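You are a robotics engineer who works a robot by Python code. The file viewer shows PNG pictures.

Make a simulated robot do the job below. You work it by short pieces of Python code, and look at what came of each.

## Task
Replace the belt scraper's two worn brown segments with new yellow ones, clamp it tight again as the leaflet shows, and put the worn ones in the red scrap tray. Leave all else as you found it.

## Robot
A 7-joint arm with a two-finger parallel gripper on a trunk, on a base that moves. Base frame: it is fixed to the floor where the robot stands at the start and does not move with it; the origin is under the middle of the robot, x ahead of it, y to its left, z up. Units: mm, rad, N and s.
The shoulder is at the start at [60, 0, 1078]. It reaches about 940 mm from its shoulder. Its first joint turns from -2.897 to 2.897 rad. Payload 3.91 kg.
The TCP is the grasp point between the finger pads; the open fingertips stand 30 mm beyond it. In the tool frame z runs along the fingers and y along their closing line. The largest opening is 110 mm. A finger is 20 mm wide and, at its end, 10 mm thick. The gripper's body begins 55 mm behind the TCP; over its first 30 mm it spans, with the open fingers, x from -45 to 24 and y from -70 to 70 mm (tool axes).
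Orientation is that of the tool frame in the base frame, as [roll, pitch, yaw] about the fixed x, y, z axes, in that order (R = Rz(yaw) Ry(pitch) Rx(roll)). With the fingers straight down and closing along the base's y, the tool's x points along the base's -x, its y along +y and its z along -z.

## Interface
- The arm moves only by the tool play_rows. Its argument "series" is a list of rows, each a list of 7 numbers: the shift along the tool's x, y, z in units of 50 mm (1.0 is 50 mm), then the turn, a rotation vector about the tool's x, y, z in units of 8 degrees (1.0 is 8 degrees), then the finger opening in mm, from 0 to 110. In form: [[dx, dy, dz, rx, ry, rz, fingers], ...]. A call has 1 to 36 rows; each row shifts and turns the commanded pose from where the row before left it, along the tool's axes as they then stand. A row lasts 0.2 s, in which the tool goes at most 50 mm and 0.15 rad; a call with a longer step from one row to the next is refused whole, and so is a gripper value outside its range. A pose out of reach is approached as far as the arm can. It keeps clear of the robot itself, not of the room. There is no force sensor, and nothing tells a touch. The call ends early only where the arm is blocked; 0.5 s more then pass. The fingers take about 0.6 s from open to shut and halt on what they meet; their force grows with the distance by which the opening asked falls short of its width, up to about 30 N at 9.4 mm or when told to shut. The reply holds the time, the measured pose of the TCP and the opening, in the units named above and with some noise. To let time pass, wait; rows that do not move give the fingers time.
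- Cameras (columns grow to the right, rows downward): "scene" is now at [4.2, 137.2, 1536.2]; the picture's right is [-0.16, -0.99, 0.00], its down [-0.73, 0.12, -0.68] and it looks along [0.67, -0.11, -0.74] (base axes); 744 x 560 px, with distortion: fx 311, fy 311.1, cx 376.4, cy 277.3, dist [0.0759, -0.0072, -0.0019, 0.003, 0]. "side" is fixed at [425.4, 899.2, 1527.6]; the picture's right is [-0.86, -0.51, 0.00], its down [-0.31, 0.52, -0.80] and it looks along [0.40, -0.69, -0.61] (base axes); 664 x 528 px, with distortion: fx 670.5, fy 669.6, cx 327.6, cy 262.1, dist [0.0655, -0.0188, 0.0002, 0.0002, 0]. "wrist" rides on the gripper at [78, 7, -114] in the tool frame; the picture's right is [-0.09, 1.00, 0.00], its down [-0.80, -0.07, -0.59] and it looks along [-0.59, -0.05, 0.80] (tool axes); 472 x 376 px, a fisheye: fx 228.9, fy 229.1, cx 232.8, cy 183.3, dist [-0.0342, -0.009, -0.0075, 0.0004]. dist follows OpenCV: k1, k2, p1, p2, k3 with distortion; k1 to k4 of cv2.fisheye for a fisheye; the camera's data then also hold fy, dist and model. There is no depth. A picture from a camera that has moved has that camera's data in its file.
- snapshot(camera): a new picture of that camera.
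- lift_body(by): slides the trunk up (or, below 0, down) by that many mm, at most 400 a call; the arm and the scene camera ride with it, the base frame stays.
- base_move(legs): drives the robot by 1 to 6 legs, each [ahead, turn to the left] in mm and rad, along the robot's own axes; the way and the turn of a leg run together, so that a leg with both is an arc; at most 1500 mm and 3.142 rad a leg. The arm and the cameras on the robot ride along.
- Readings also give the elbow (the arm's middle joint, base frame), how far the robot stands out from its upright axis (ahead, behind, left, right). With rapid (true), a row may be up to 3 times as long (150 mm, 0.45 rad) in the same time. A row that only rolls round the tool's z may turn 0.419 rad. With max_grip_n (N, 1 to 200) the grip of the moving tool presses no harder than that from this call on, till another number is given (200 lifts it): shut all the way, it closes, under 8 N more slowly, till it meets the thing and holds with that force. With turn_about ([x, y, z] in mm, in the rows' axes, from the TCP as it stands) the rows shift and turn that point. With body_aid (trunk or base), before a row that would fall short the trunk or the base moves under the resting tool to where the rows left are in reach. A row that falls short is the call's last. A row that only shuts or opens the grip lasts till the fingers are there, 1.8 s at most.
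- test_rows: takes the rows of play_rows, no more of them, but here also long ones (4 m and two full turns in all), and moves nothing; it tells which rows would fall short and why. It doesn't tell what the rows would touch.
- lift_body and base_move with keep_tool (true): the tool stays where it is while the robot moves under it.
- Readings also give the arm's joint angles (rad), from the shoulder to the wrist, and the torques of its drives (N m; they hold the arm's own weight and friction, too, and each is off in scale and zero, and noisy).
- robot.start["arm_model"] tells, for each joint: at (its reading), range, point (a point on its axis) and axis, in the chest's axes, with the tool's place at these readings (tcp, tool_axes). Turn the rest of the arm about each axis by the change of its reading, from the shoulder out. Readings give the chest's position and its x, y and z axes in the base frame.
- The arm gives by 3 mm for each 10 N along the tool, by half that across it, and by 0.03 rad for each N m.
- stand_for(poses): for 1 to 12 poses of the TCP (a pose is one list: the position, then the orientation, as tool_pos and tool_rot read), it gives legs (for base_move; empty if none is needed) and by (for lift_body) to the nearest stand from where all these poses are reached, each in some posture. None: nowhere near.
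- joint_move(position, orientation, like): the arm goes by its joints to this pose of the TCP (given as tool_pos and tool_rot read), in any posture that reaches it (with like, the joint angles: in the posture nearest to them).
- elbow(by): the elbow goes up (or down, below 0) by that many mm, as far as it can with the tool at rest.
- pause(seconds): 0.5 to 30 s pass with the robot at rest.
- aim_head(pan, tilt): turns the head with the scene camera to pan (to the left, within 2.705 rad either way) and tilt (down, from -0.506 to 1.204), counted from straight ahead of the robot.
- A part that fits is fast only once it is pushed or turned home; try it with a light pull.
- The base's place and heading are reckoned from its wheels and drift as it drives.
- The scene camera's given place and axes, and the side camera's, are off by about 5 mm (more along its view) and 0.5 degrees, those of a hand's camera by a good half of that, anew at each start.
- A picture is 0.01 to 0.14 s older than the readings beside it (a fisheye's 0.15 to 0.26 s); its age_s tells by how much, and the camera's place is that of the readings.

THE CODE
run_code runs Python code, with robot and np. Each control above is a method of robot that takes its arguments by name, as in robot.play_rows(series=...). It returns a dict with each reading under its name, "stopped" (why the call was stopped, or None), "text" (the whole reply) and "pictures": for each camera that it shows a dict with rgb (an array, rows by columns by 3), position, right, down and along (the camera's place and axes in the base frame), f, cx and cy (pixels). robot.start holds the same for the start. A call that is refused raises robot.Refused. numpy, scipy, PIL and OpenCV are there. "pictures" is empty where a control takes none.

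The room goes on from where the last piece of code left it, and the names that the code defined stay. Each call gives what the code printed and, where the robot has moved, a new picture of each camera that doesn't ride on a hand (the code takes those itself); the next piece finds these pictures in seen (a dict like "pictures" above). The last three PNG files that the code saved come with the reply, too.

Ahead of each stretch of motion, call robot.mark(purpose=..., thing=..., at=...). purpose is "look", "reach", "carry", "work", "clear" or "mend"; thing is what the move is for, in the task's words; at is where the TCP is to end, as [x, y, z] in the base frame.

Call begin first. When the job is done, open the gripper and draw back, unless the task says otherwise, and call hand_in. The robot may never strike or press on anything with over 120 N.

Request:
begin()

```text
The code runs in /workdir/runs/start0.
time: 0.0
tool_pos: [428.4, -204.4, 1107.6]
tool_rot: [3.139, 0.0, -3.141]
gripper_width: 110.0
joint angles: [0.154, 0.168, -0.393, 1.916, 0.072, 1.072, -0.576]
joint torques: [-0.66, -11.96, 0.01, -7.63, -0.14, 0.19, 0.02]
elbow: [155.2, -24.9, 1446.9]
trunk travel left (down, up): [-523.0, 87.0]
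robot x, y, heading: [2.3, 2.3, -0.004]
stands out: [485.0, 250.0, 258.0, 274.0]
chest position: [-0.8, -0.1, 1078.3]
chest axes: [[1.0, 0.0, 0.0], [0.0, 1.0, 0.0], [0.0, 0.0, 1.0]]
head pan, tilt: [-0.157, 0.829]
at 0 s; pictures: scene, side
```

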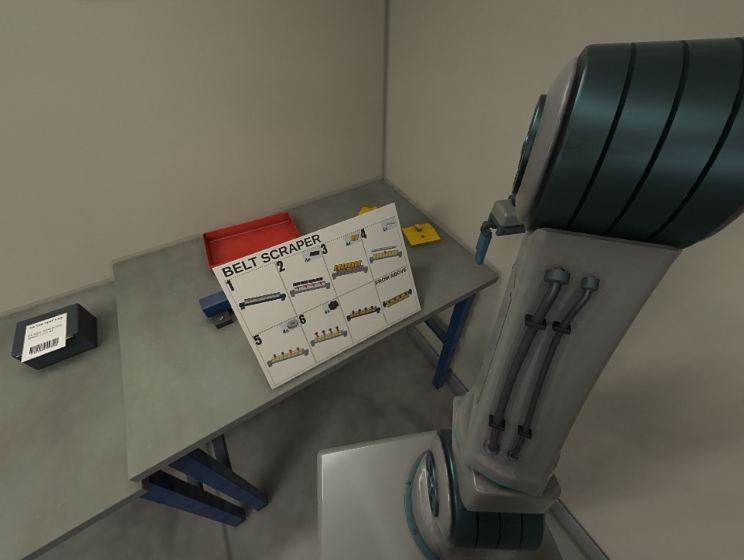

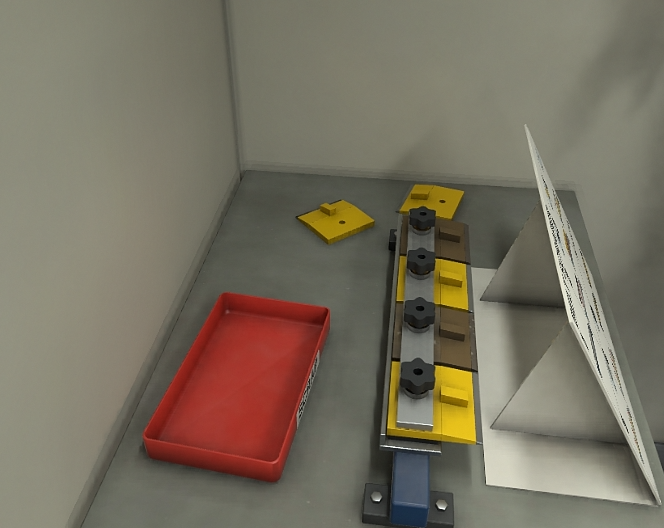

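```python
from PIL import Image
import cv2, json
print(robot.start.keys())
for k,v in robot.start.items():
    if k not in('pictures',): print(k, v)
P=robot.start['pictures']
for c in P:
    print(c,{k:(v if k!='rgb' else v.shape) for k,v in P[c].items()})
def crop(rgb,box,s,name):
    im=Image.fromarray(np.asarray(rgb).astype(np.uint8)).crop(box)
    im=im.resize((int(im.width*s),int(im.height*s)),Image.LANCZOS); im.save(name)
crop(P['scene']['rgb'],(195,190,445,400),5,'a.png')
crop(P['side']['rgb'],(280,160,520,528),3,'b.png')
```

```text
dict_keys(['stopped', 'text', 'time', 'tool_pos', 'tool_rot', 'gripper_width', 'joint angles', 'joint torques', 'elbow', 'trunk travel left (down, up)', 'robot x, y, heading', 'stands out', 'chest position', 'chest axes', 'head pan, tilt', 'pictures', 'arm_model'])
stopped None
text time: 0.0
tool_pos: [428.4, -204.4, 1107.6]
tool_rot: [3.139, 0.0, -3.141]
gripper_width: 110.0
joint angles: [0.154, 0.168, -0.393, 1.916, 0.072, 1.072, -0.576]
joint torques: [-0.66, -11.96, 0.01, -7.63, -0.14, 0.19, 0.02]
elbow: [155.2, -24.9, 1446.9]
trunk travel left (down, up): [-523.0, 87.0]
robot x, y, heading: [2.3, 2.3, -0.004]
stands out: [485.0, 250.0, 258.0, 274.0]
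chest position: [-0.8, -0.1, 1078.3]
chest axes: [[1.0, 0.0, 0.0], [0.0, 1.0, 0.0], [0.0, 0.0, 1.0]]
head pan, tilt: [-0.157, 0.829]
time 0.0
tool_pos [428.4, -204.4, 1107.6]
tool_rot [3.139, 0.0, -3.141]
gripper_width 110.0
joint angles [0.154, 0.168, -0.393, 1.916, 0.072, 1.072, -0.576]
joint torques [-0.66, -11.96, 0.01, -7.63, -0.14, 0.19, 0.02]
elbow [155.2, -24.9, 1446.9]
trunk travel left (down, up) [-523.0, 87.0]
robot x, y, heading [2.3, 2.3, -0.004]
stands out [485.0, 250.0, 258.0, 274.0]
chest position [-0.8, -0.1, 1078.3]
chest axes [[1.0, 0.0, 0.0], [0.0, 1.0, 0.0], [0.0, 0.0, 1.0]]
head pan, tilt [-0.157, 0.829]
arm_model {'at': [0.15429, 0.16668, -0.3927, 1.91707, 0.07243, 1.07128, -0.57683], 'range': [[-2.86234, 2.86234], [-1.46608, 2.05949], [-2.56563, 2.56563], [0.03491, 2.56563], [-2.86234, 2.86234], [-2.00713, 2.00713], [-3.00197, 3.00197]], 'point': [[60.0, 0.0, -159.9], [60.0, 0.0, 0.1], [78.7, -2.9, 112.5], [154.1, -29.3, 369.0], [253.1, -90.5, 348.5], [428.3, -204.4, 234.5], [428.3, -204.4, 164.5]], 'axis': [[0.0, 0.0, -1.0], [0.1536, 0.9881, 0.0], [0.1639, -0.0255, 0.9861], [0.5148, 0.855, -0.0635], [0.7359, -0.4787, -0.4789], [0.5453, 0.8383, 0.0001], [0.0001, 0.0, -1.0]], 'slides': [False, False, False, False, False, False, False], 'tcp': [428.3, -204.4, 29.5], 'tool_axes': [[-1.0, 0.0, -0.0001], [0.0, 1.0, 0.0], [0.0001, 0.0, -1.0]]}
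scene {'position': array([   4.2,  137.2, 1536.2]), 'right': array([-0.1573, -0.9876,  0.    ]), 'down': array([-0.7283,  0.116 , -0.6753]), 'along': array([ 0.6669, -0.1062, -0.7375]), 'f': 311.0, 'cx': 376.4, 'cy': 277.3, 'fy': 311.1, 'dist': array([ 0.0759, -0.0072, -0.0019,  0.003 ,  0.    ]), 'model': 'radial', 'age_s': 0.032, 'rgb': (560, 744, 3)}
wrist {'position': array([ 351. , -197.8, 1222.5]), 'right': array([8.850e-02, 9.961e-01, 1.000e-04]), 'down': array([ 0.8   , -0.0711,  0.5958]), 'along': array([ 0.5935, -0.0527, -0.8031]), 'f': 228.9, 'cx': 232.8, 'cy': 183.3, 'fy': 229.1, 'dist': array([-0.0342, -0.009 , -0.0075,  0.0004]), 'model': 'fisheye', 'age_s': 0.224, 'rgb': (376, 472, 3)}
side {'position': array([ 425.4,  899.2, 1527.6]), 'right': array([-0.8615, -0.5077,  0.    ]), 'down': array([-0.3073,  0.5214, -0.7961]), 'along': array([ 0.4042, -0.6858, -0.6052]), 'f': 670.5, 'cx': 327.6, 'cy': 262.1, 'fy': 669.6, 'dist': array([ 0.0655, -0.0188,  0.0002,  0.0002,  0.    ]), 'model': 'radial', 'age_s': 0.066, 'rgb': (528, 664, 3)}
at 0 s; pictures: a.png, b.png
```

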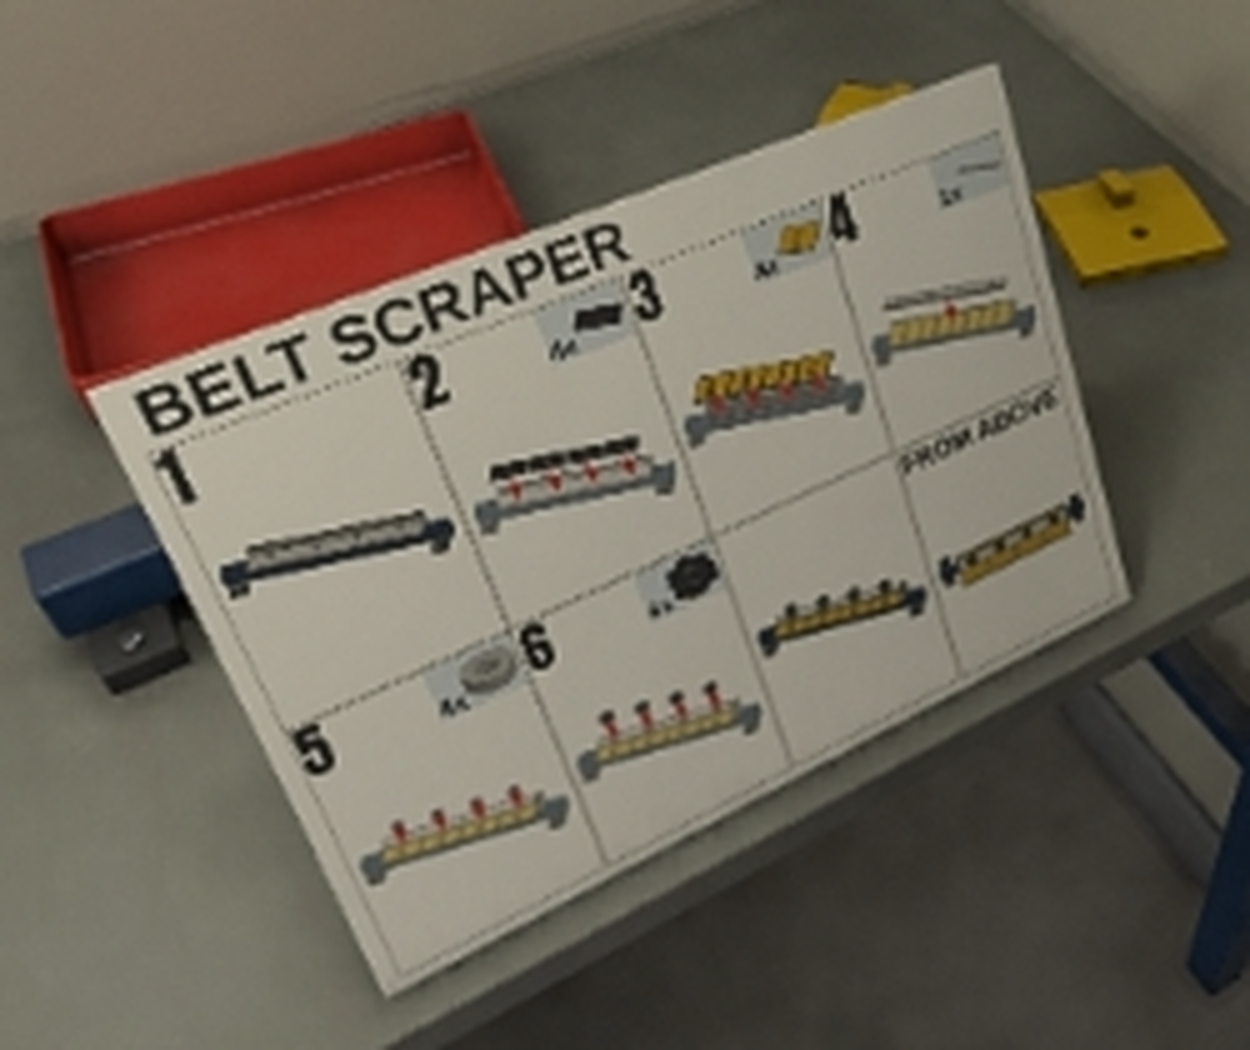

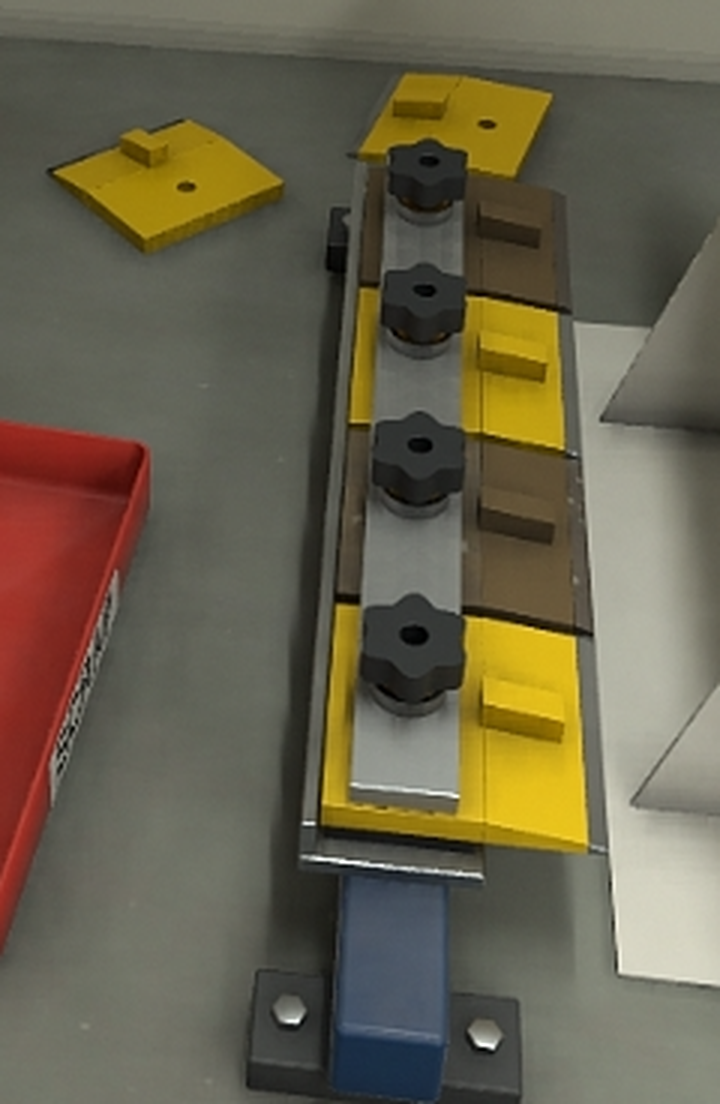

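```python
from scipy.spatial.transform import Rotation as Rot
def Kof(p): return np.array([[p['f'],0,p['cx']],[0,p['fy'],p['cy']],[0,0,1.]])
def Rof(p):
    R=np.array([p['right'],p['down'],p['along']],float); U,_,V=np.linalg.svd(R); return U@V
def ray(p,uv):
    uv=np.array(uv,float).reshape(-1,1,2)
    if p['model']=='fisheye': n=cv2.fisheye.undistortPoints(uv,Kof(p),np.array(p['dist'],float))
    else: n=cv2.undistortPointsIter(uv,Kof(p),np.array(p['dist'],float),None,None,(3,100,1e-9))
    n=n.reshape(-1,2); d=np.c_[n,np.ones(len(n))]@Rof(p); d/=np.linalg.norm(d,axis=1)[:,None]
    return d if len(d)>1 else d[0]
def proj(p,X):
    X=np.array(X,float); one=X.ndim==1; X=X.reshape(-1,3)
    c=(X-np.array(p['position']))@Rof(p).T
    if p['model']=='fisheye':
        r=np.hypot(c[:,0],c[:,1]); th=np.arctan2(r,c[:,2]); k=p['dist']
        td=th*(1+k[0]*th**2+k[1]*th**4+k[2]*th**6+k[3]*th**8)
        s=td/np.maximum(r,1e-9); uv=np.c_[p['f']*c[:,0]*s+p['cx'],p['fy']*c[:,1]*s+p['cy']]
    else:
        uv=cv2.projectPoints(c.reshape(-1,1,3),np.zeros(3),np.zeros(3),Kof(p),np.array(p['dist'],float))[0].reshape(-1,2)
    return uv[0] if one else uv
def onz(p,uv,z):
    d=ray(p,uv); o=np.array(p['position'],float)
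    return o+d*((z-o[2])/d[...,2])[...,None]
def tri(obs):
    A=np.zeros((3,3));b=np.zeros(3)
    for p,uv in obs:
        d=ray(p,uv);M=np.eye(3)-np.outer(d,d);A+=M;b+=M@np.array(p['position'])
    X=np.linalg.solve(A,b)
    return X,[np.round(proj(p,X)-uv,1) for p,uv in obs]
np.set_printoptions(precision=2,suppress=True,linewidth=160)
r=robot.snapshot(camera='wrist'); print(r.keys())
W0=r['pictures']['wrist']
crop(W0['rgb'],(0,0,472,376),2.5,'a.png')
S0=P['scene'];D0=P['side']
def sc(x,y): return (195+x/5-.4,190+y/5-.4)
def sd(x,y): return (280+x/3-.33,160+y/3-.33)
print('hole of yellow',tri([(S0,sc(1140,232)),(D0,sd(487,124))]))
print('leaflet TL',tri([(S0,sc(86,389)),(D0,(568,320))]))
print('leaflet TR',tri([(S0,sc(997,63)),(D0,(526,125))]))
print('leaflet BL',tri([(S0,sc(390,996)),(D0,(659,503))]))
print('bolt',tri([(S0,sc(132,640)),(D0,sd(485,1033))]))
print('tray',tri([(S0,sc(42,218)),(D0,(144,436))]),tri([(S0,sc(467,113)),(D0,(222,294))]))
print('table corner',tri([(S0,(383,179)),(D0,(243,171))]),tri([(S0,(499,274)),(D0,(577,186))]))
```

```text
dict_keys(['stopped', 'text', 'taken', 'pictures'])
hole of yellow (array([ 789.78, -146.8 ,  847.82]), [array([-0.,  0.]), array([-0., -0.])])
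leaflet TL (array([ 470.37,  381.74, 1103.28]), [array([ 0. , -0.1]), array([0.1, 0.2])])
leaflet TR (array([ 631.27,   -5.3 , 1101.94]), [array([-0.1,  0.3]), array([-0.1, -0.5])])
leaflet BL (array([331.67, 321.84, 843.57]), [array([ 0.1, -0.2]), array([0.3, 0.4])])
bolt (array([537.65, 461.13, 860.93]), [array([-0. ,  0.1]), array([-0.1, -0.2])])
tray (array([876.48, 565.48, 876.3 ]), [array([-0.1,  0.5]), array([-0.4, -1.2])]) (array([964.3 , 303.07, 869.43]), [array([-0.1,  0.4]), array([-0.3, -0.8])])
table corner (array([1212.08,  -83.54,  822.9 ]), [array([-0. ,  0.1]), array([-0.1, -0.3])]) (array([ 584.19, -326.92,  847.58]), [array([ 0.1, -0.5]), array([0.3, 0.8])])
at 0 s; pictures: a.png
```

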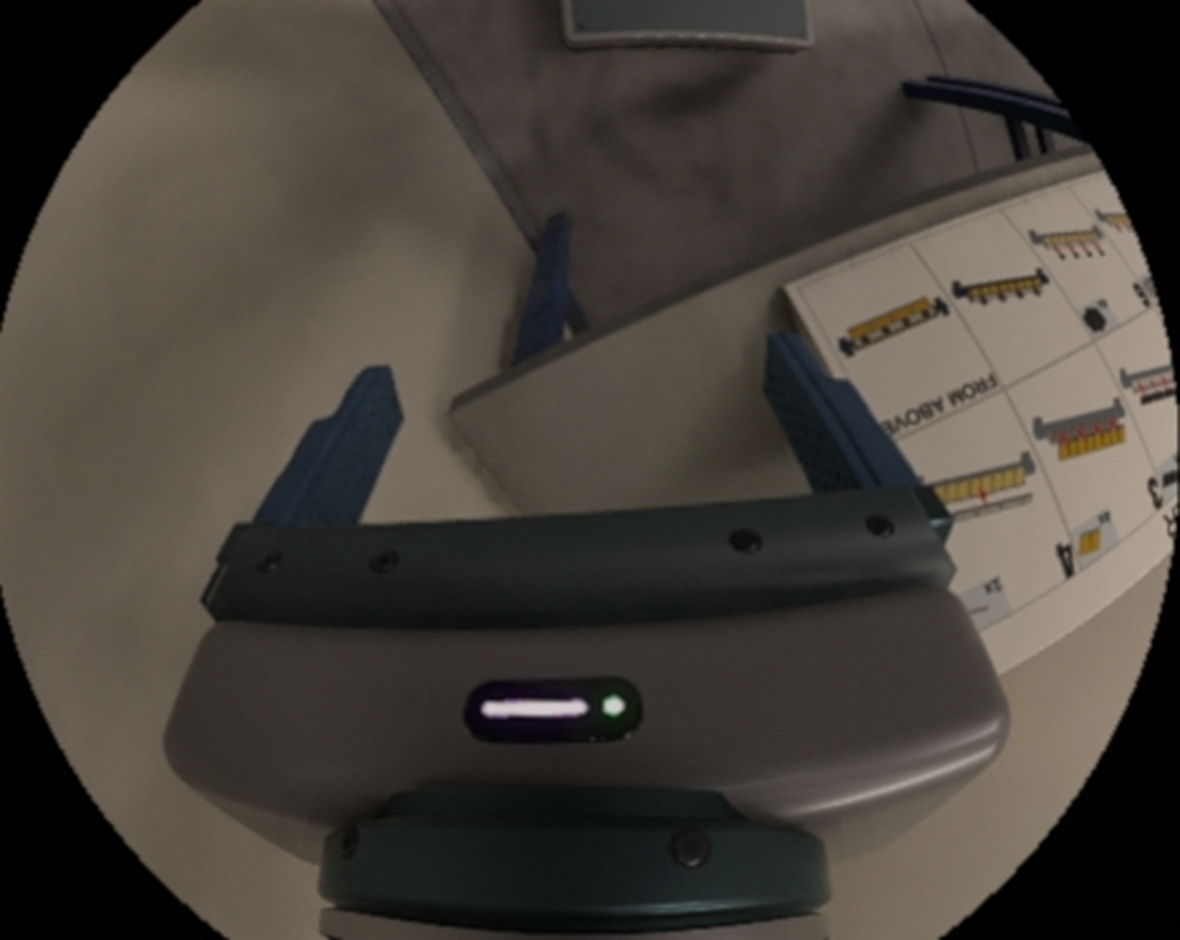

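```python
from PIL import ImageDraw
TH=np.radians(22.6)
def frame(TH,O):
    return np.array([np.cos(TH),np.sin(TH),0]),np.array([-np.sin(TH),np.cos(TH),0]),np.array(O,float)
EA,EB,O=frame(TH,[0,0,0])
def T2W(a,b,z): return O+a*EA+b*EB+np.array([0,0,z])
def W2T(X):
    X=np.array(X,float)-O; return np.stack([X@EA,X@EB,X[...,2]],-1)
def ortho(p,z,ar,br,s,name=None,step=50):
    a=np.arange(ar[1],ar[0],-1/s);b=np.arange(br[1],br[0],-1/s)
    A,B=np.meshgrid(a,b,indexing='ij')
    X=O+A[...,None]*EA+B[...,None]*EB+np.array([0,0,z])
    uv=proj(p,X.reshape(-1,3)).reshape(*A.shape,2).astype(np.float32)
    img=cv2.remap(np.asarray(p['rgb']).astype(np.uint8),uv[...,0],uv[...,1],cv2.INTER_CUBIC)
    if name is None: return img
    im=Image.fromarray(img);d=ImageDraw.Draw(im,'RGBA')
    for aa in np.arange(np.ceil(ar[0]/step)*step,ar[1],step):
        y=(ar[1]-aa)*s;d.line([(0,y),(im.width,y)],fill=(0,255,255,60));d.text((2,y),str(int(aa)),fill=(0,255,255,255))
    for bb in np.arange(np.ceil(br[0]/step)*step,br[1],step):
        x=(br[1]-bb)*s;d.line([(x,0),(x,im.height)],fill=(0,255,255,60));d.text((x+2,2),str(int(bb)),fill=(0,255,255,255))
    im.save(name);return img
ortho(D0,838,(350,1150),(-600,400),1.3,'a.png')
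ortho(S0,838,(200,1150),(-700,800),0.9,'b.png')
for n,X in dict(hole=[789.78,-146.8,847.82],TL=[470.37,381.74,1103.28],TR=[631.27,-5.3,1101.94],BL=[331.67,321.84,843.57],bolt=[537.65,461.13,860.93],corner=[584.19,-326.92,847.58]).items(): print(n,W2T(X))
crop(D0['rgb'],(370,300,490,460),8,'c.png')
```

```text
hole [ 672.72 -439.04  847.82]
TL [ 580.95  171.67 1103.28]
TR [ 580.76 -247.49 1101.94]
BL [429.88 169.67 843.57]
bolt [673.57 219.1  860.93]
corner [ 413.7  -526.32  847.58]
at 0 s; pictures: a.png, b.png, c.png
```

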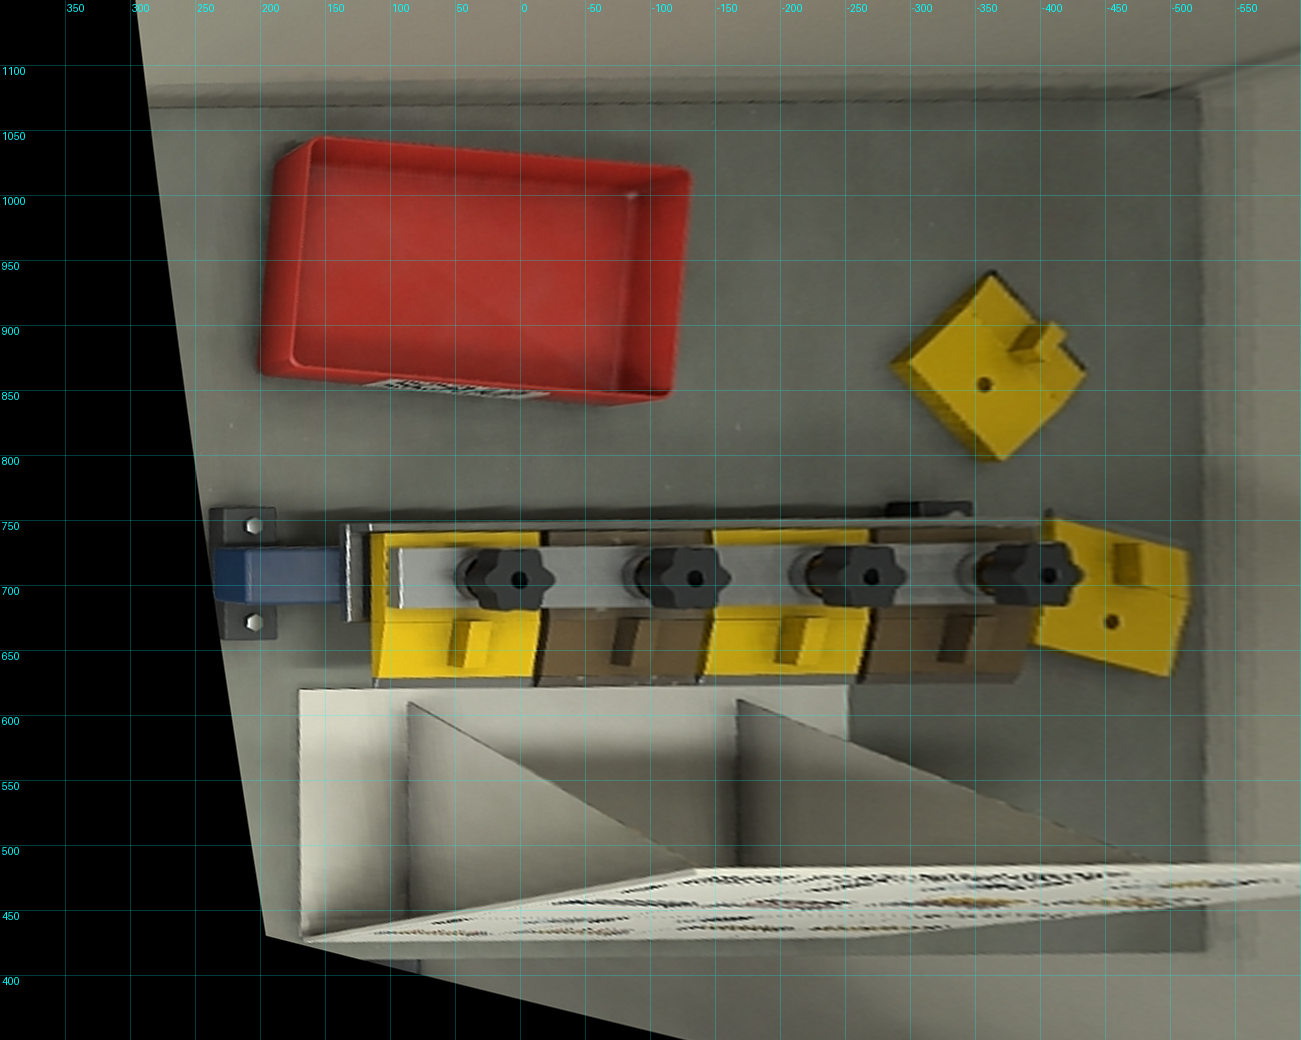

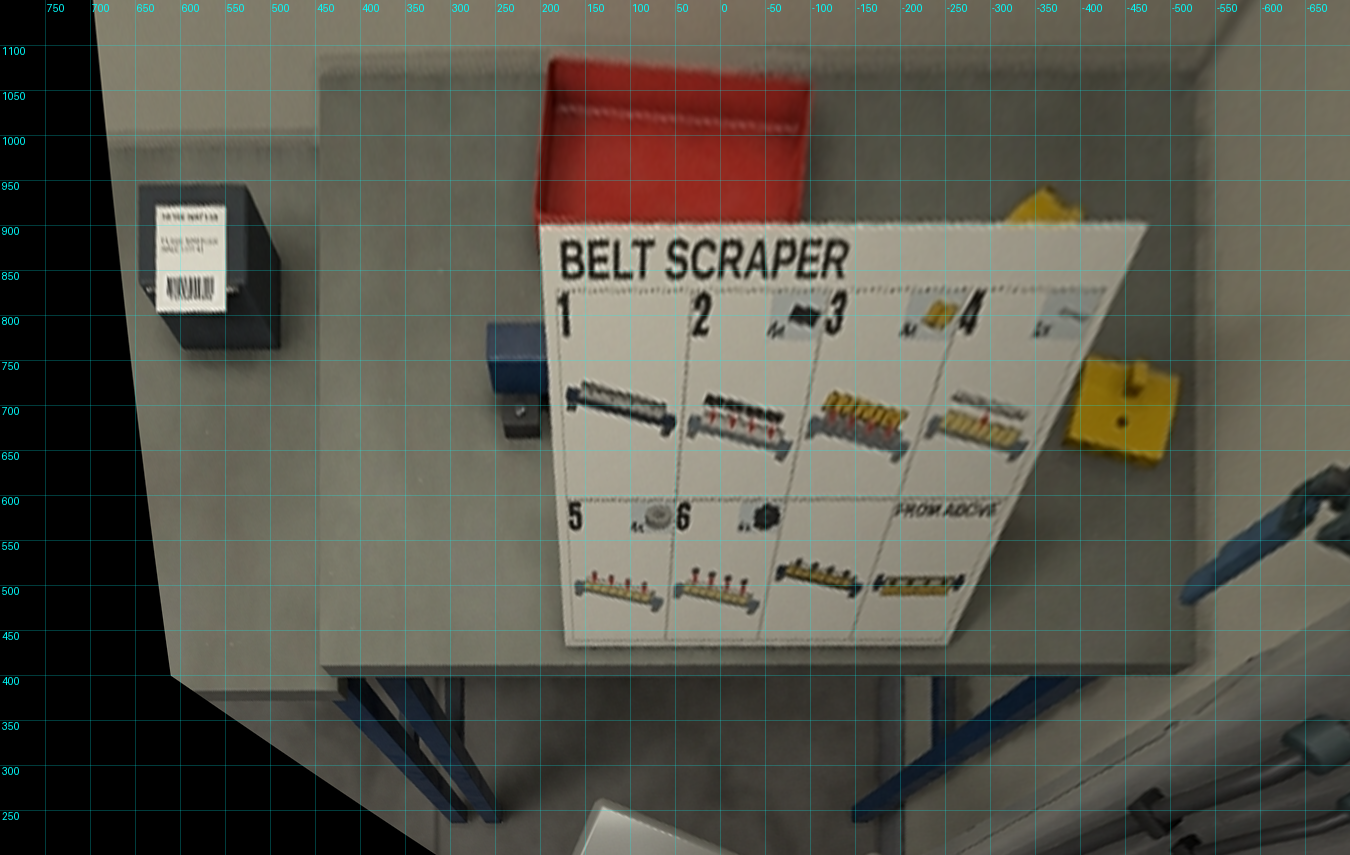

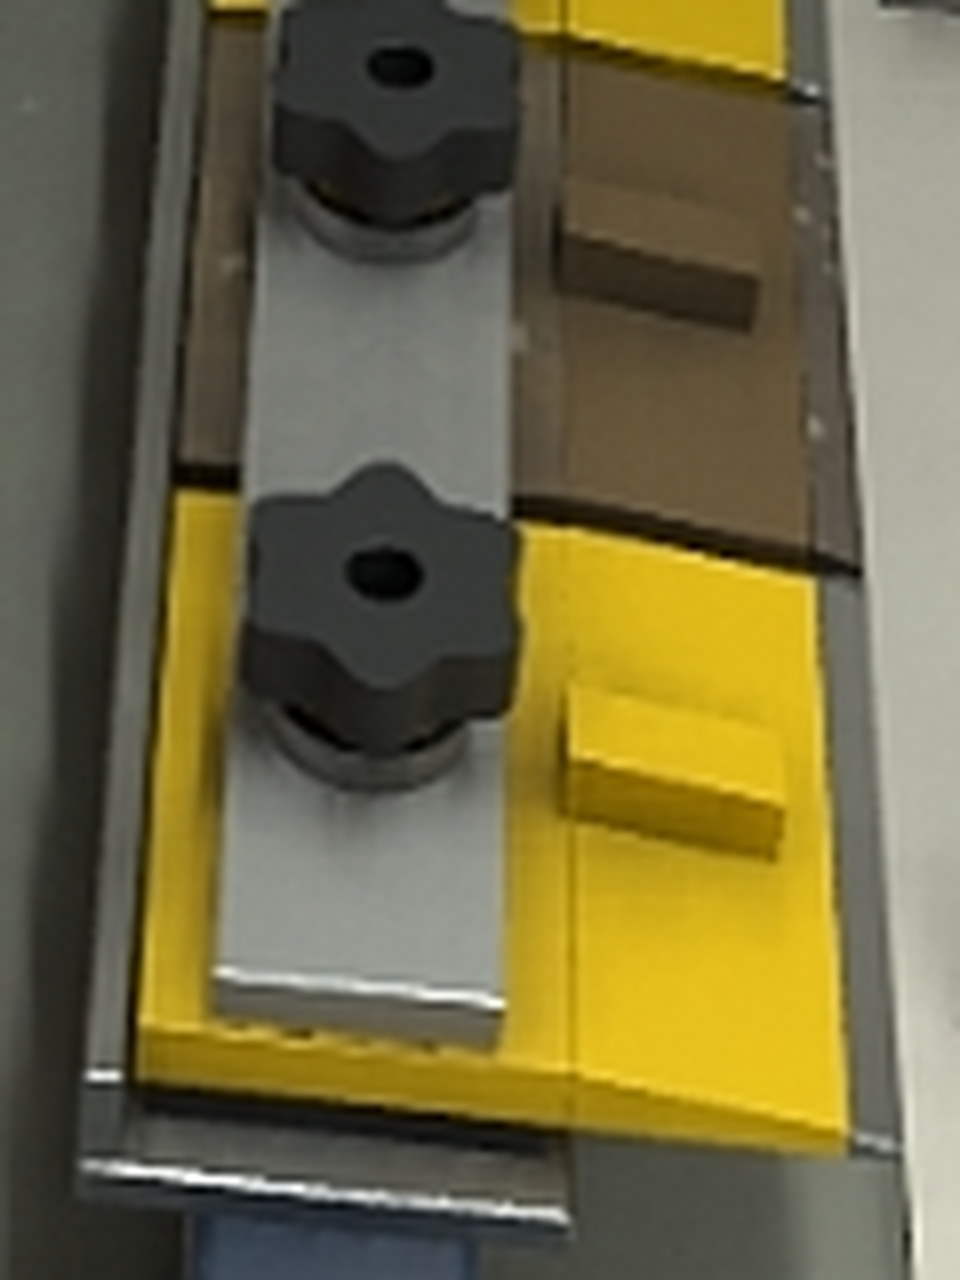

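```python
print('base corner',tri([(S0,(320,452)),(W0,(810/2.5,44/2.5))]))
# wall corner: vertical line
def az(p,uv):
    d=ray(p,uv);return np.array(p['position'][:2]),d[:2]/np.linalg.norm(d[:2])
o1,d1=az(S0,(385.5,100));o2,d2=az(D0,(233,90))
t=np.linalg.solve(np.c_[d1,-d2],o2-o1);print('wall corner',W2T(np.r_[o1+t[0]*d1,0]))
for uv in [(170,0),(190,50),(210,95)]: print('wall foot',W2T(onz(W0,uv,0)))
for uv in [(555,505),(600,555),(450,385)]: print('wall foot s',W2T(onz(S0,uv,0)))
AM=robot.start['arm_model']
q0=np.array(AM['at']);AP=np.array(AM['point']);AX=np.array(AM['axis']);AX/=np.linalg.norm(AX,axis=1)[:,None]
RNG=np.array(AM['range']);TCP0=np.array(AM['tcp']);RT0=np.array(AM['tool_axes']).T
def fk(q):
    R=np.eye(3);t=np.zeros(3);pts=[];axs=[]
    for i in range(7):
        pts.append(R@AP[i]+t);axs.append(R@AX[i])
        Ri=Rot.from_rotvec(AX[i]*(q[i]-q0[i])).as_matrix()
        t=t+R@(AP[i]-Ri@AP[i]);R=R@Ri
    return R@TCP0+t,R@RT0,np.array(pts),np.array(axs)
p,R,pts,axs=fk(np.zeros(7));print(p,R,pts,axs,sep='\n')
crop(S0['rgb'],(400,150,600,560),3,'a.png')
crop(W0['rgb'],(300,60,472,270),6,'b.png')
Image.open('b.png').rotate(180).save('b.png')
```

```text
base corner (array([284.29, 230.35, 314.76]), [array([16.6, 11.7]), array([13.5, 10. ])])
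wall corner [1094.92 -552.04    0.  ]
wall foot [-132.8  -480.96    0.  ]
wall foot [ 189.69 -536.52    0.  ]
wall foot [ 466.36 -571.51    0.  ]
wall foot s [-129.06 -570.94    0.  ]
wall foot s [-292.42 -582.89    0.  ]
wall foot s [ 433.74 -541.77    0.  ]
[ 60.03  -0.04 935.07]
[[ 1. -0.  0.]
 [ 0.  1. -0.]
 [-0.  0.  1.]]
[[  60.      0.   -159.9 ]
 [  60.      0.      0.1 ]
 [  60.01    0.01  114.08]
 [  97.82   -0.03  380.06]
 [  60.     -0.09  492.03]
 [  60.     -0.03  730.07]
 [  60.01   -0.04  800.07]]
[[ 0.  0. -1.]
 [-0.  1.  0.]
 [-0. -0.  1.]
 [-0.  1. -0.]
 [ 0. -0.  1.]
 [-0.  1. -0.]
 [ 0. -0.  1.]]
at 0 s; pictures: a.png, b.png
```

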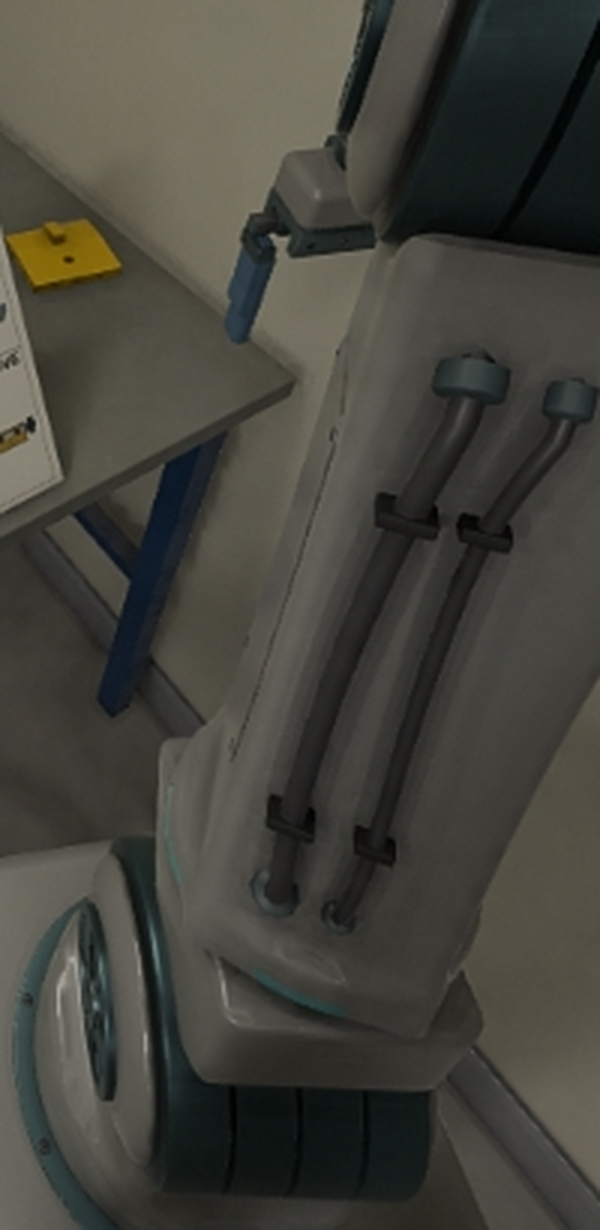

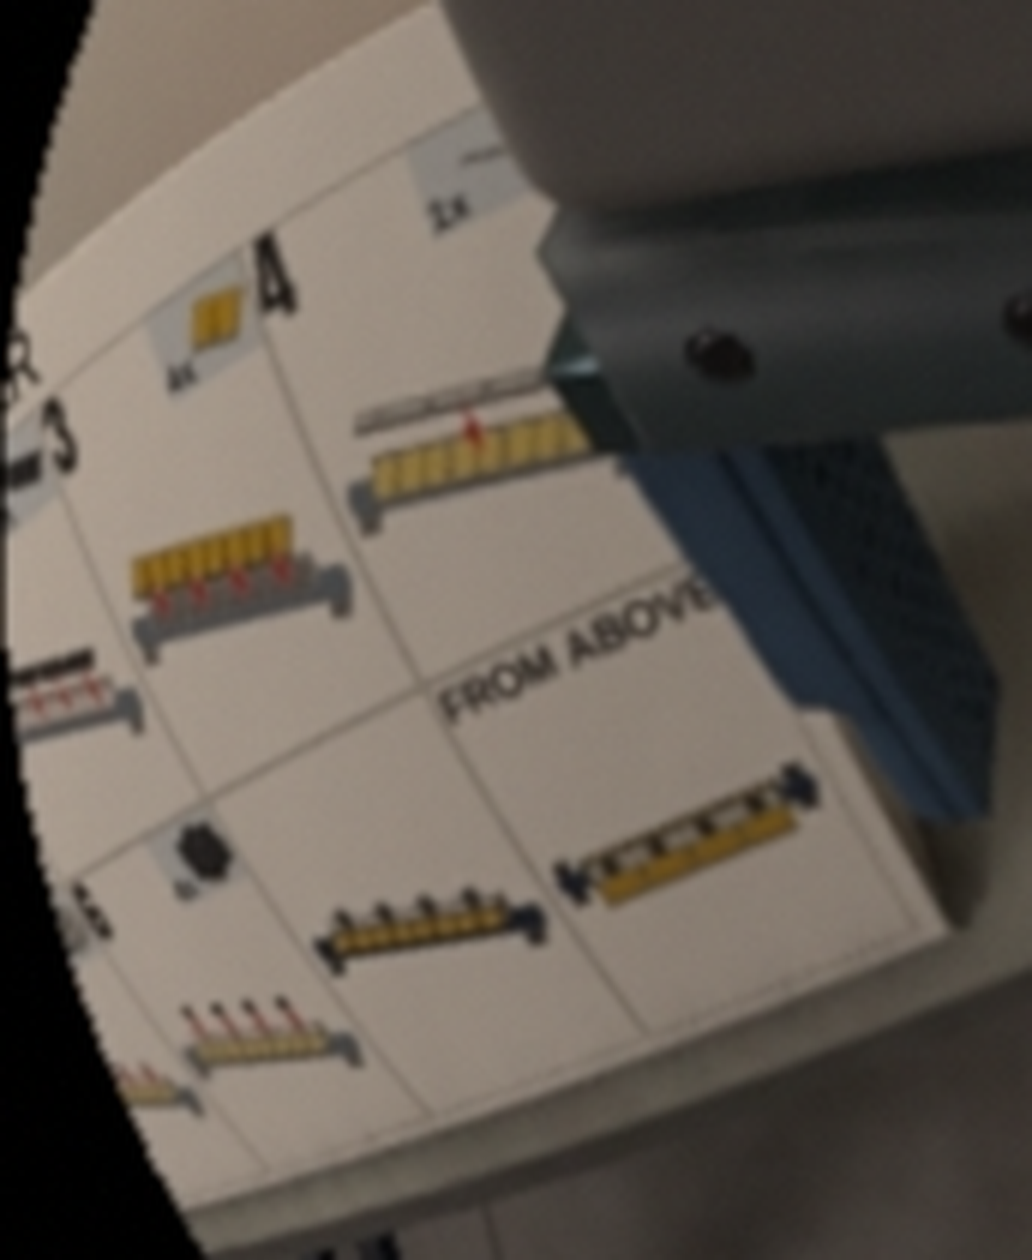

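```python
robot.mark(purpose='reach',thing='belt scraper',at=[711,-13,1188])
r=robot.lift_body(by=80);print(r['text'])
r=robot.base_move(legs=[[185,0],[58,0.394]]);print(r['text'])
```

```text
time: 1.6
tool_pos: [428.4, -203.8, 1186.5]
tool_rot: [3.139, 0.0, -3.141]
gripper_width: 110.0
joint angles: [0.154, 0.168, -0.394, 1.918, 0.073, 1.07, -0.578]
joint torques: [-0.78, -12.14, 0.1, -7.7, -0.27, 0.26, 0.05]
elbow: [155.1, -25.7, 1526.1]
trunk travel left (down, up): [-603.0, 7.0]
robot x, y, heading: [2.3, 2.3, -0.004]
stands out: [485.0, 250.0, 258.0, 274.0]
chest position: [-1.9, 0.8, 1157.4]
chest axes: [[1.0, 0.0, 0.0001], [0.0, 1.0, -0.0001], [-0.0001, 0.0001, 1.0]]
head pan, tilt: [-0.157, 0.829]
time: 4.5
tool_pos: [714.7, -11.1, 1187.5]
tool_rot: [3.141, -0.002, -2.743]
gripper_width: 110.0
joint angles: [0.154, 0.166, -0.394, 1.916, 0.072, 1.072, -0.576]
joint torques: [-0.77, -11.8, 0.5, -7.26, -0.08, 0.11, 0.03]
elbow: [395.4, 44.3, 1525.2]
trunk travel left (down, up): [-603.0, 7.0]
robot x, y, heading: [238.6, 8.3, 0.402]
stands out: [484.0, 252.0, 258.0, 274.0]
chest position: [240.5, 12.5, 1158.7]
chest axes: [[0.9213, 0.3888, 0.0001], [-0.3888, 0.9213, -0.0001], [-0.0001, 0.0001, 1.0]]
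head pan, tilt: [-0.157, 0.829]
at 5 s; pictures: scene, side
```

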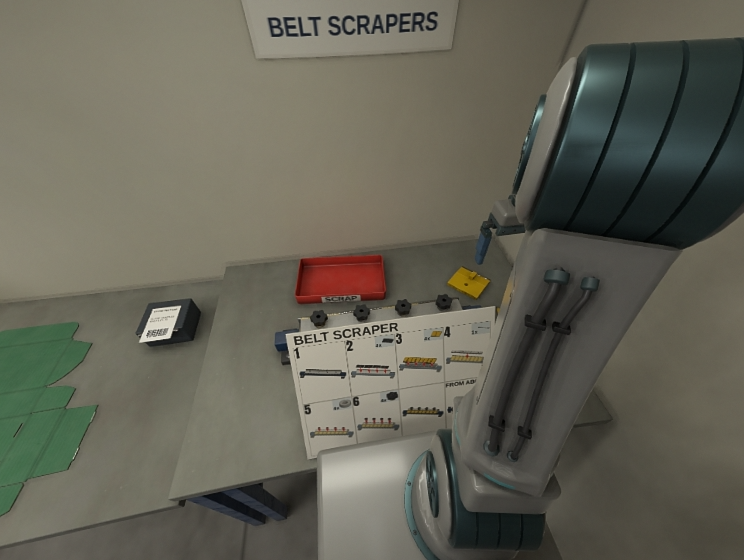

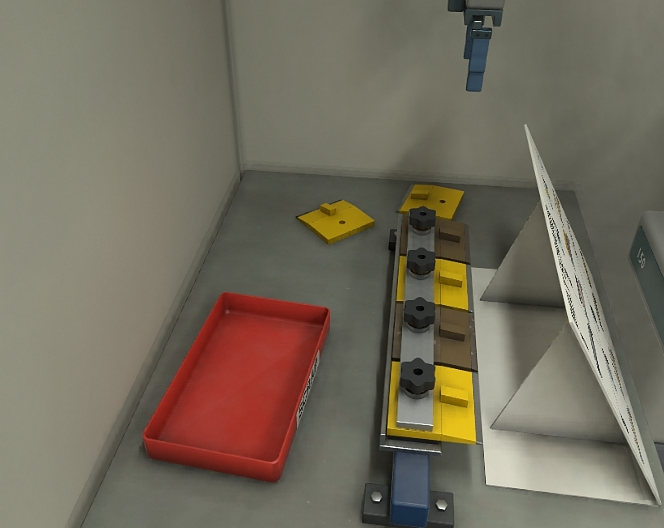

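```python
S1=seen['scene'];D1=seen['side']
W1=robot.snapshot(camera='wrist')['pictures']['wrist']
crop(W1['rgb'],(0,0,472,376),2.5,'a.png')
crop(S1['rgb'],(270,240,510,470),5,'b.png')
crop(D1['rgb'],(380,190,480,420),5,'c.png')
print({k:v for k,v in S1.items() if k!='rgb'});print({k:v for k,v in D1.items() if k!='rgb'})
```

```text
{'position': array([ 191. ,  139.4, 1616.3]), 'right': array([ 0.24, -0.97,  0.  ]), 'down': array([-0.72, -0.18, -0.68]), 'along': array([ 0.66,  0.16, -0.74]), 'f': 311.0, 'cx': 376.4, 'cy': 277.3, 'fy': 311.1, 'dist': array([ 0.08, -0.01, -0.  ,  0.  ,  0.  ]), 'model': 'radial', 'age_s': 0.045}
{'position': array([ 425.4,  899.2, 1527.6]), 'right': array([-0.86, -0.51,  0.  ]), 'down': array([-0.31,  0.52, -0.8 ]), 'along': array([ 0.4 , -0.69, -0.61]), 'f': 670.5, 'cx': 327.6, 'cy': 262.1, 'fy': 669.6, 'dist': array([ 0.07, -0.02,  0.  ,  0.  ,  0.  ]), 'model': 'radial', 'age_s': 0.112}
at 5 s; pictures: a.png, b.png, c.png
```

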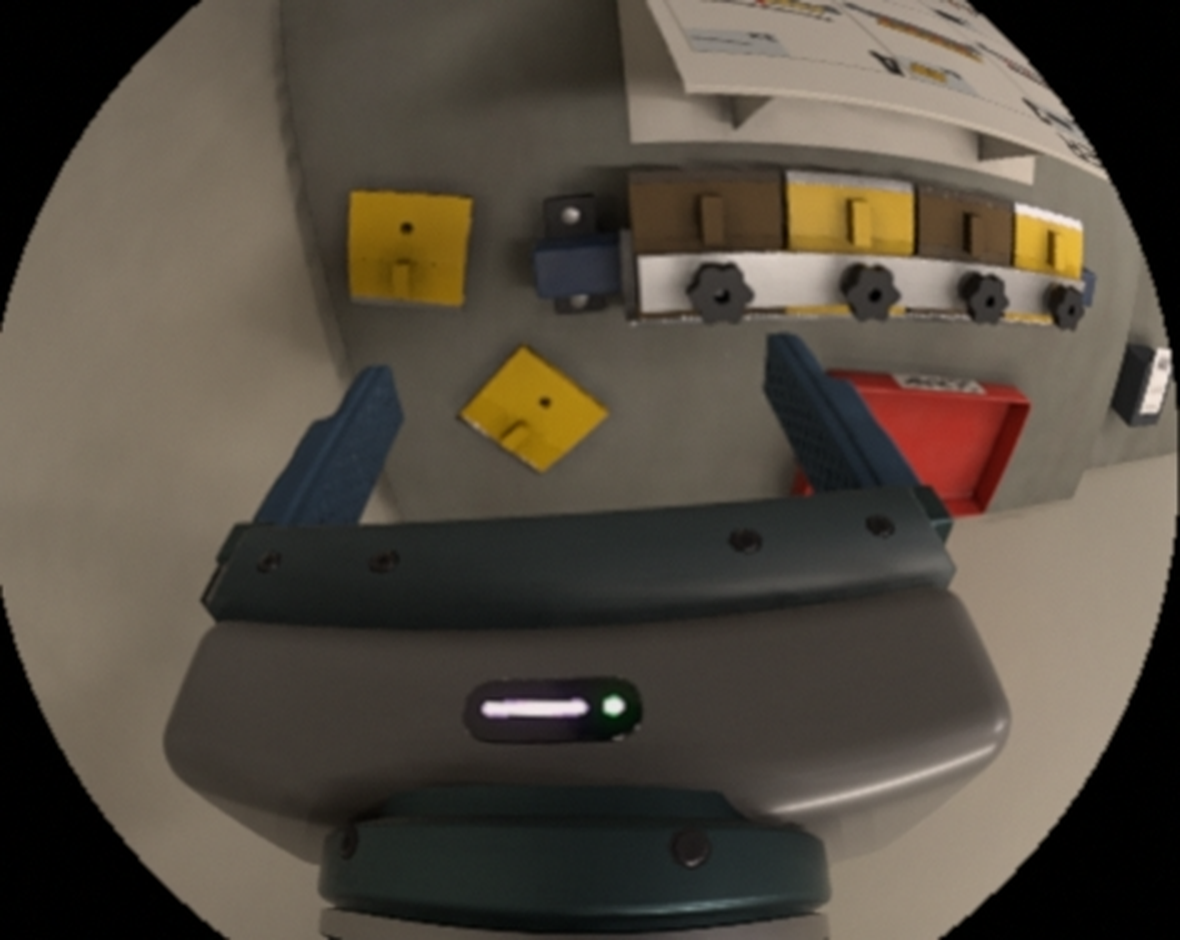

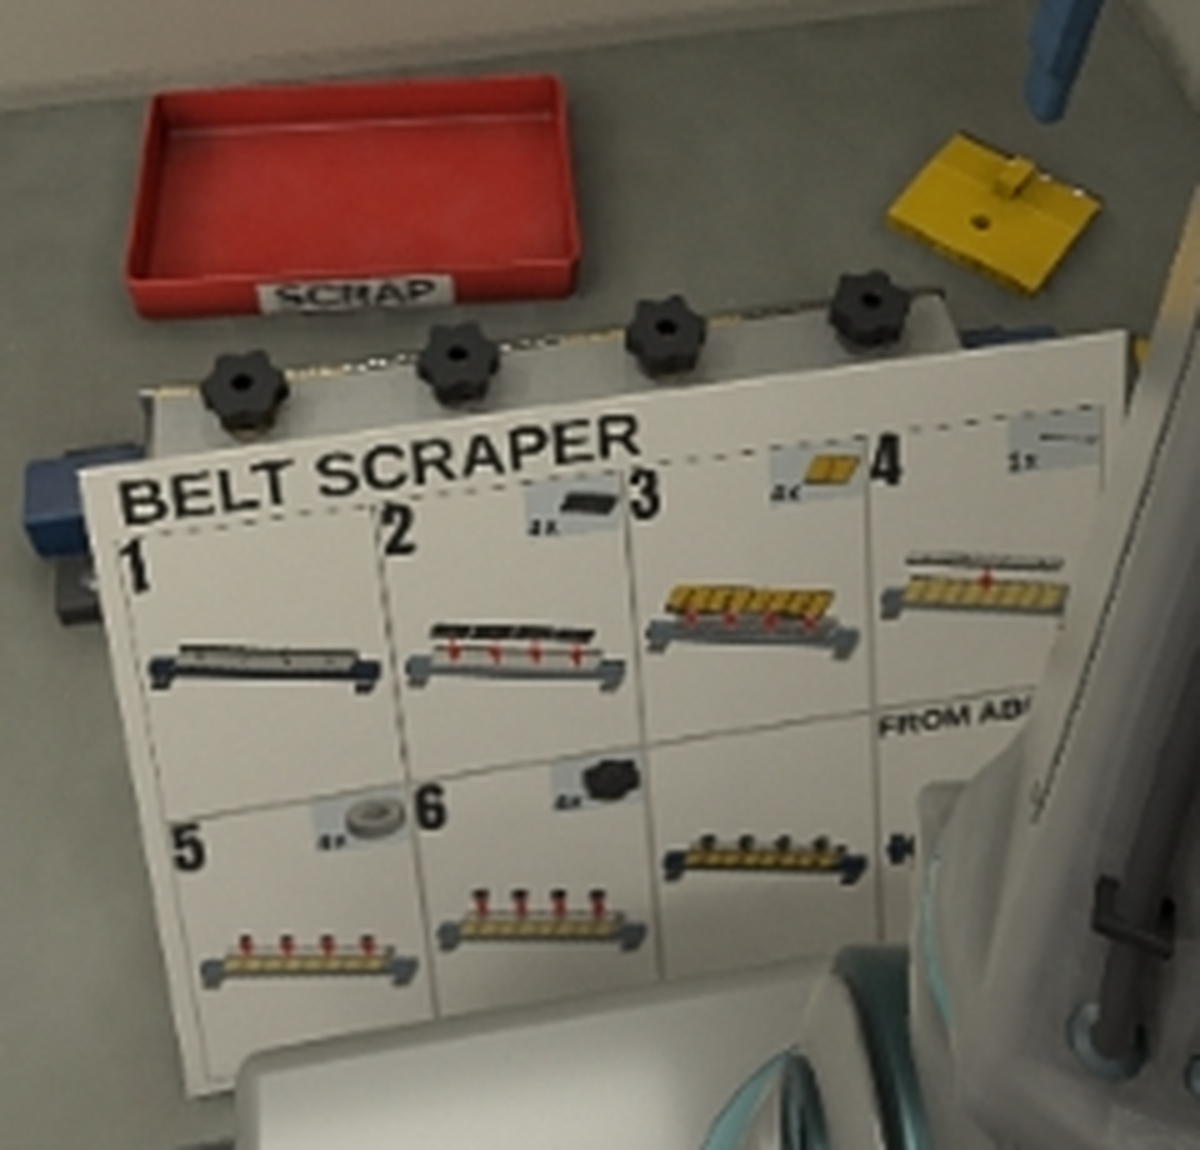

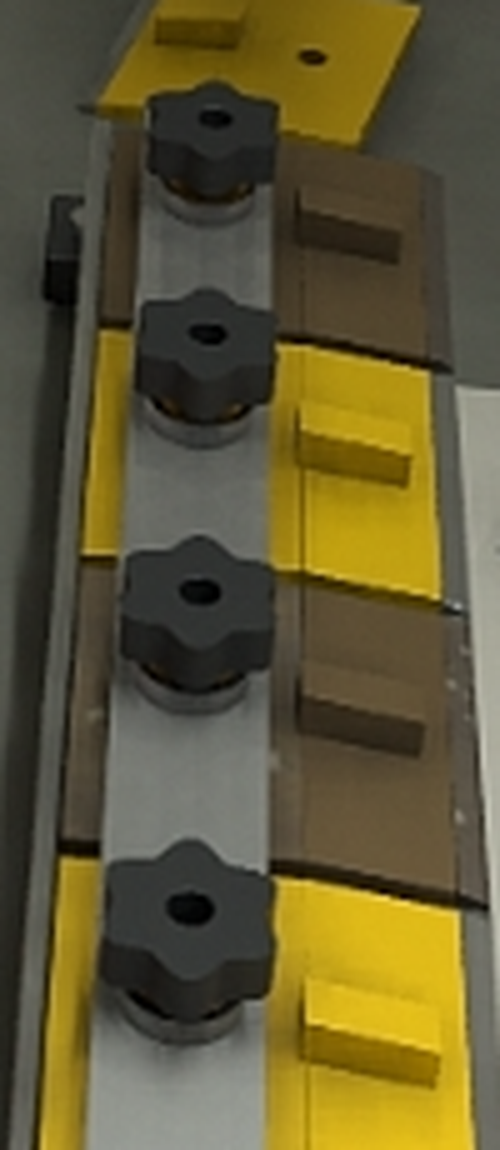

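```python
def snap(cam,n=4):
    ps=[robot.snapshot(camera=cam)['pictures'][cam] for _ in range(n)]
    p=dict(ps[-1]);p['rgb']=np.mean([np.asarray(x['rgb'],float) for x in ps],0)
    for k in('position','right','down','along'): p[k]=np.mean([x[k] for x in ps],0)
    p['sd']=np.std([x['position'] for x in ps],0)
    return p
def dark(p,uv,rad=4,it=4):
    g=np.asarray(p['rgb'],float).mean(2);u,v=uv
    for _ in range(it):
        ys,xs=np.mgrid[int(v-rad-2):int(v+rad+3),int(u-rad-2):int(u+rad+3)]
        m=np.hypot(xs-u,ys-v)<=rad;G=g[ys,xs]
        ring=(np.hypot(xs-u,ys-v)>rad-1)&(np.hypot(xs-u,ys-v)<=rad+.7)
        bg=np.median(G[ring]);w=np.clip(bg-G-0.2*(bg-G[m].min()),0,None)*m
        u,v=(w*xs).sum()/w.sum(),(w*ys).sum()/w.sum()
    return np.array([u,v])
W1=snap('wrist',8);S1=snap('scene',6);D1=snap('side',6);print(W1['sd'],S1['sd'],W1['position'],W1['along']*100)
kw=[(1070,310),(988,299),(875,295),(722,294)];ks=[(242,382),(457,354),(665,328),(871,300)];kd=[(191,907),(200,592),(208,334),(215,118)]
KN=[]
for i in range(4):
    a=dark(W1,np.array(kw[i])/2.5-.3,4.5);b=dark(S1,np.array(ks[i])/5+[269.6,239.6],3.5);c=dark(D1,np.array(kd[i])/5+[379.6,189.6],5.5)
    X,e=tri([(W1,a),(S1,b),(D1,c)]);print(i+1,W2T(X),e,W2T(tri([(W1,a),(S1,b)])[0]),W2T(tri([(W1,a),(D1,c)])[0]));KN.append((a,b,c))
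a=dark(W1,(545/2.5,401/2.5));b=dark(S1,(466,284),3.5);c=dark(D1,(342,222),5)
X,e=tri([(W1,a),(S1,b),(D1,c)]);print('B',W2T(X),e)
a=dark(W1,(406/2.5,228/2.5));c=dark(D1,(442,201),5)
X,e=tri([(W1,a),(D1,c)]);print('A',W2T(X),e)
ortho(W1,969,(640,780),(-280,60),4,'a.png',20)
ortho(D1,969,(640,780),(-260,180),3,'b.png',20)
```

```text
[0. 0. 0.] [0. 0. 0.] [ 639.9  -33.5 1303.1] [ 56.59  18.14 -80.43]
1 [706.81 129.82 968.86] [array([0.1, 1.9]), array([0.7, 0.1]), array([3.1, 2. ])] [704.96 130.79 968.22] [706.55 128.08 968.52]
2 [707.79  20.08 968.75] [array([0.1, 2.2]), array([0.6, 0.1]), array([2.6, 1.7])] [705.82  20.79 968.4 ] [707.44  18.66 968.54]
3 [708.61 -89.45 968.61] [array([0.1, 2.4]), array([0.5, 0. ]), array([2.5, 1.6])] [706.31 -88.85 968.71] [708.35 -90.5  968.59]
4 [ 709.86 -199.2   969.  ] [array([0. , 2.3]), array([ 0.4, -0.1]), array([2.1, 1.4])] [ 707.46 -198.49  969.52] [ 709.73 -199.93  969.13]
B [ 848.77 -334.85  850.  ] [array([0.1, 1.9]), array([0.4, 0.2]), array([1.6, 1.5])]
A [ 668.92 -430.58  851.22] [array([-0.2,  2.1]), array([2.2, 0.9])]
at 5 s; pictures: a.png, b.png
```

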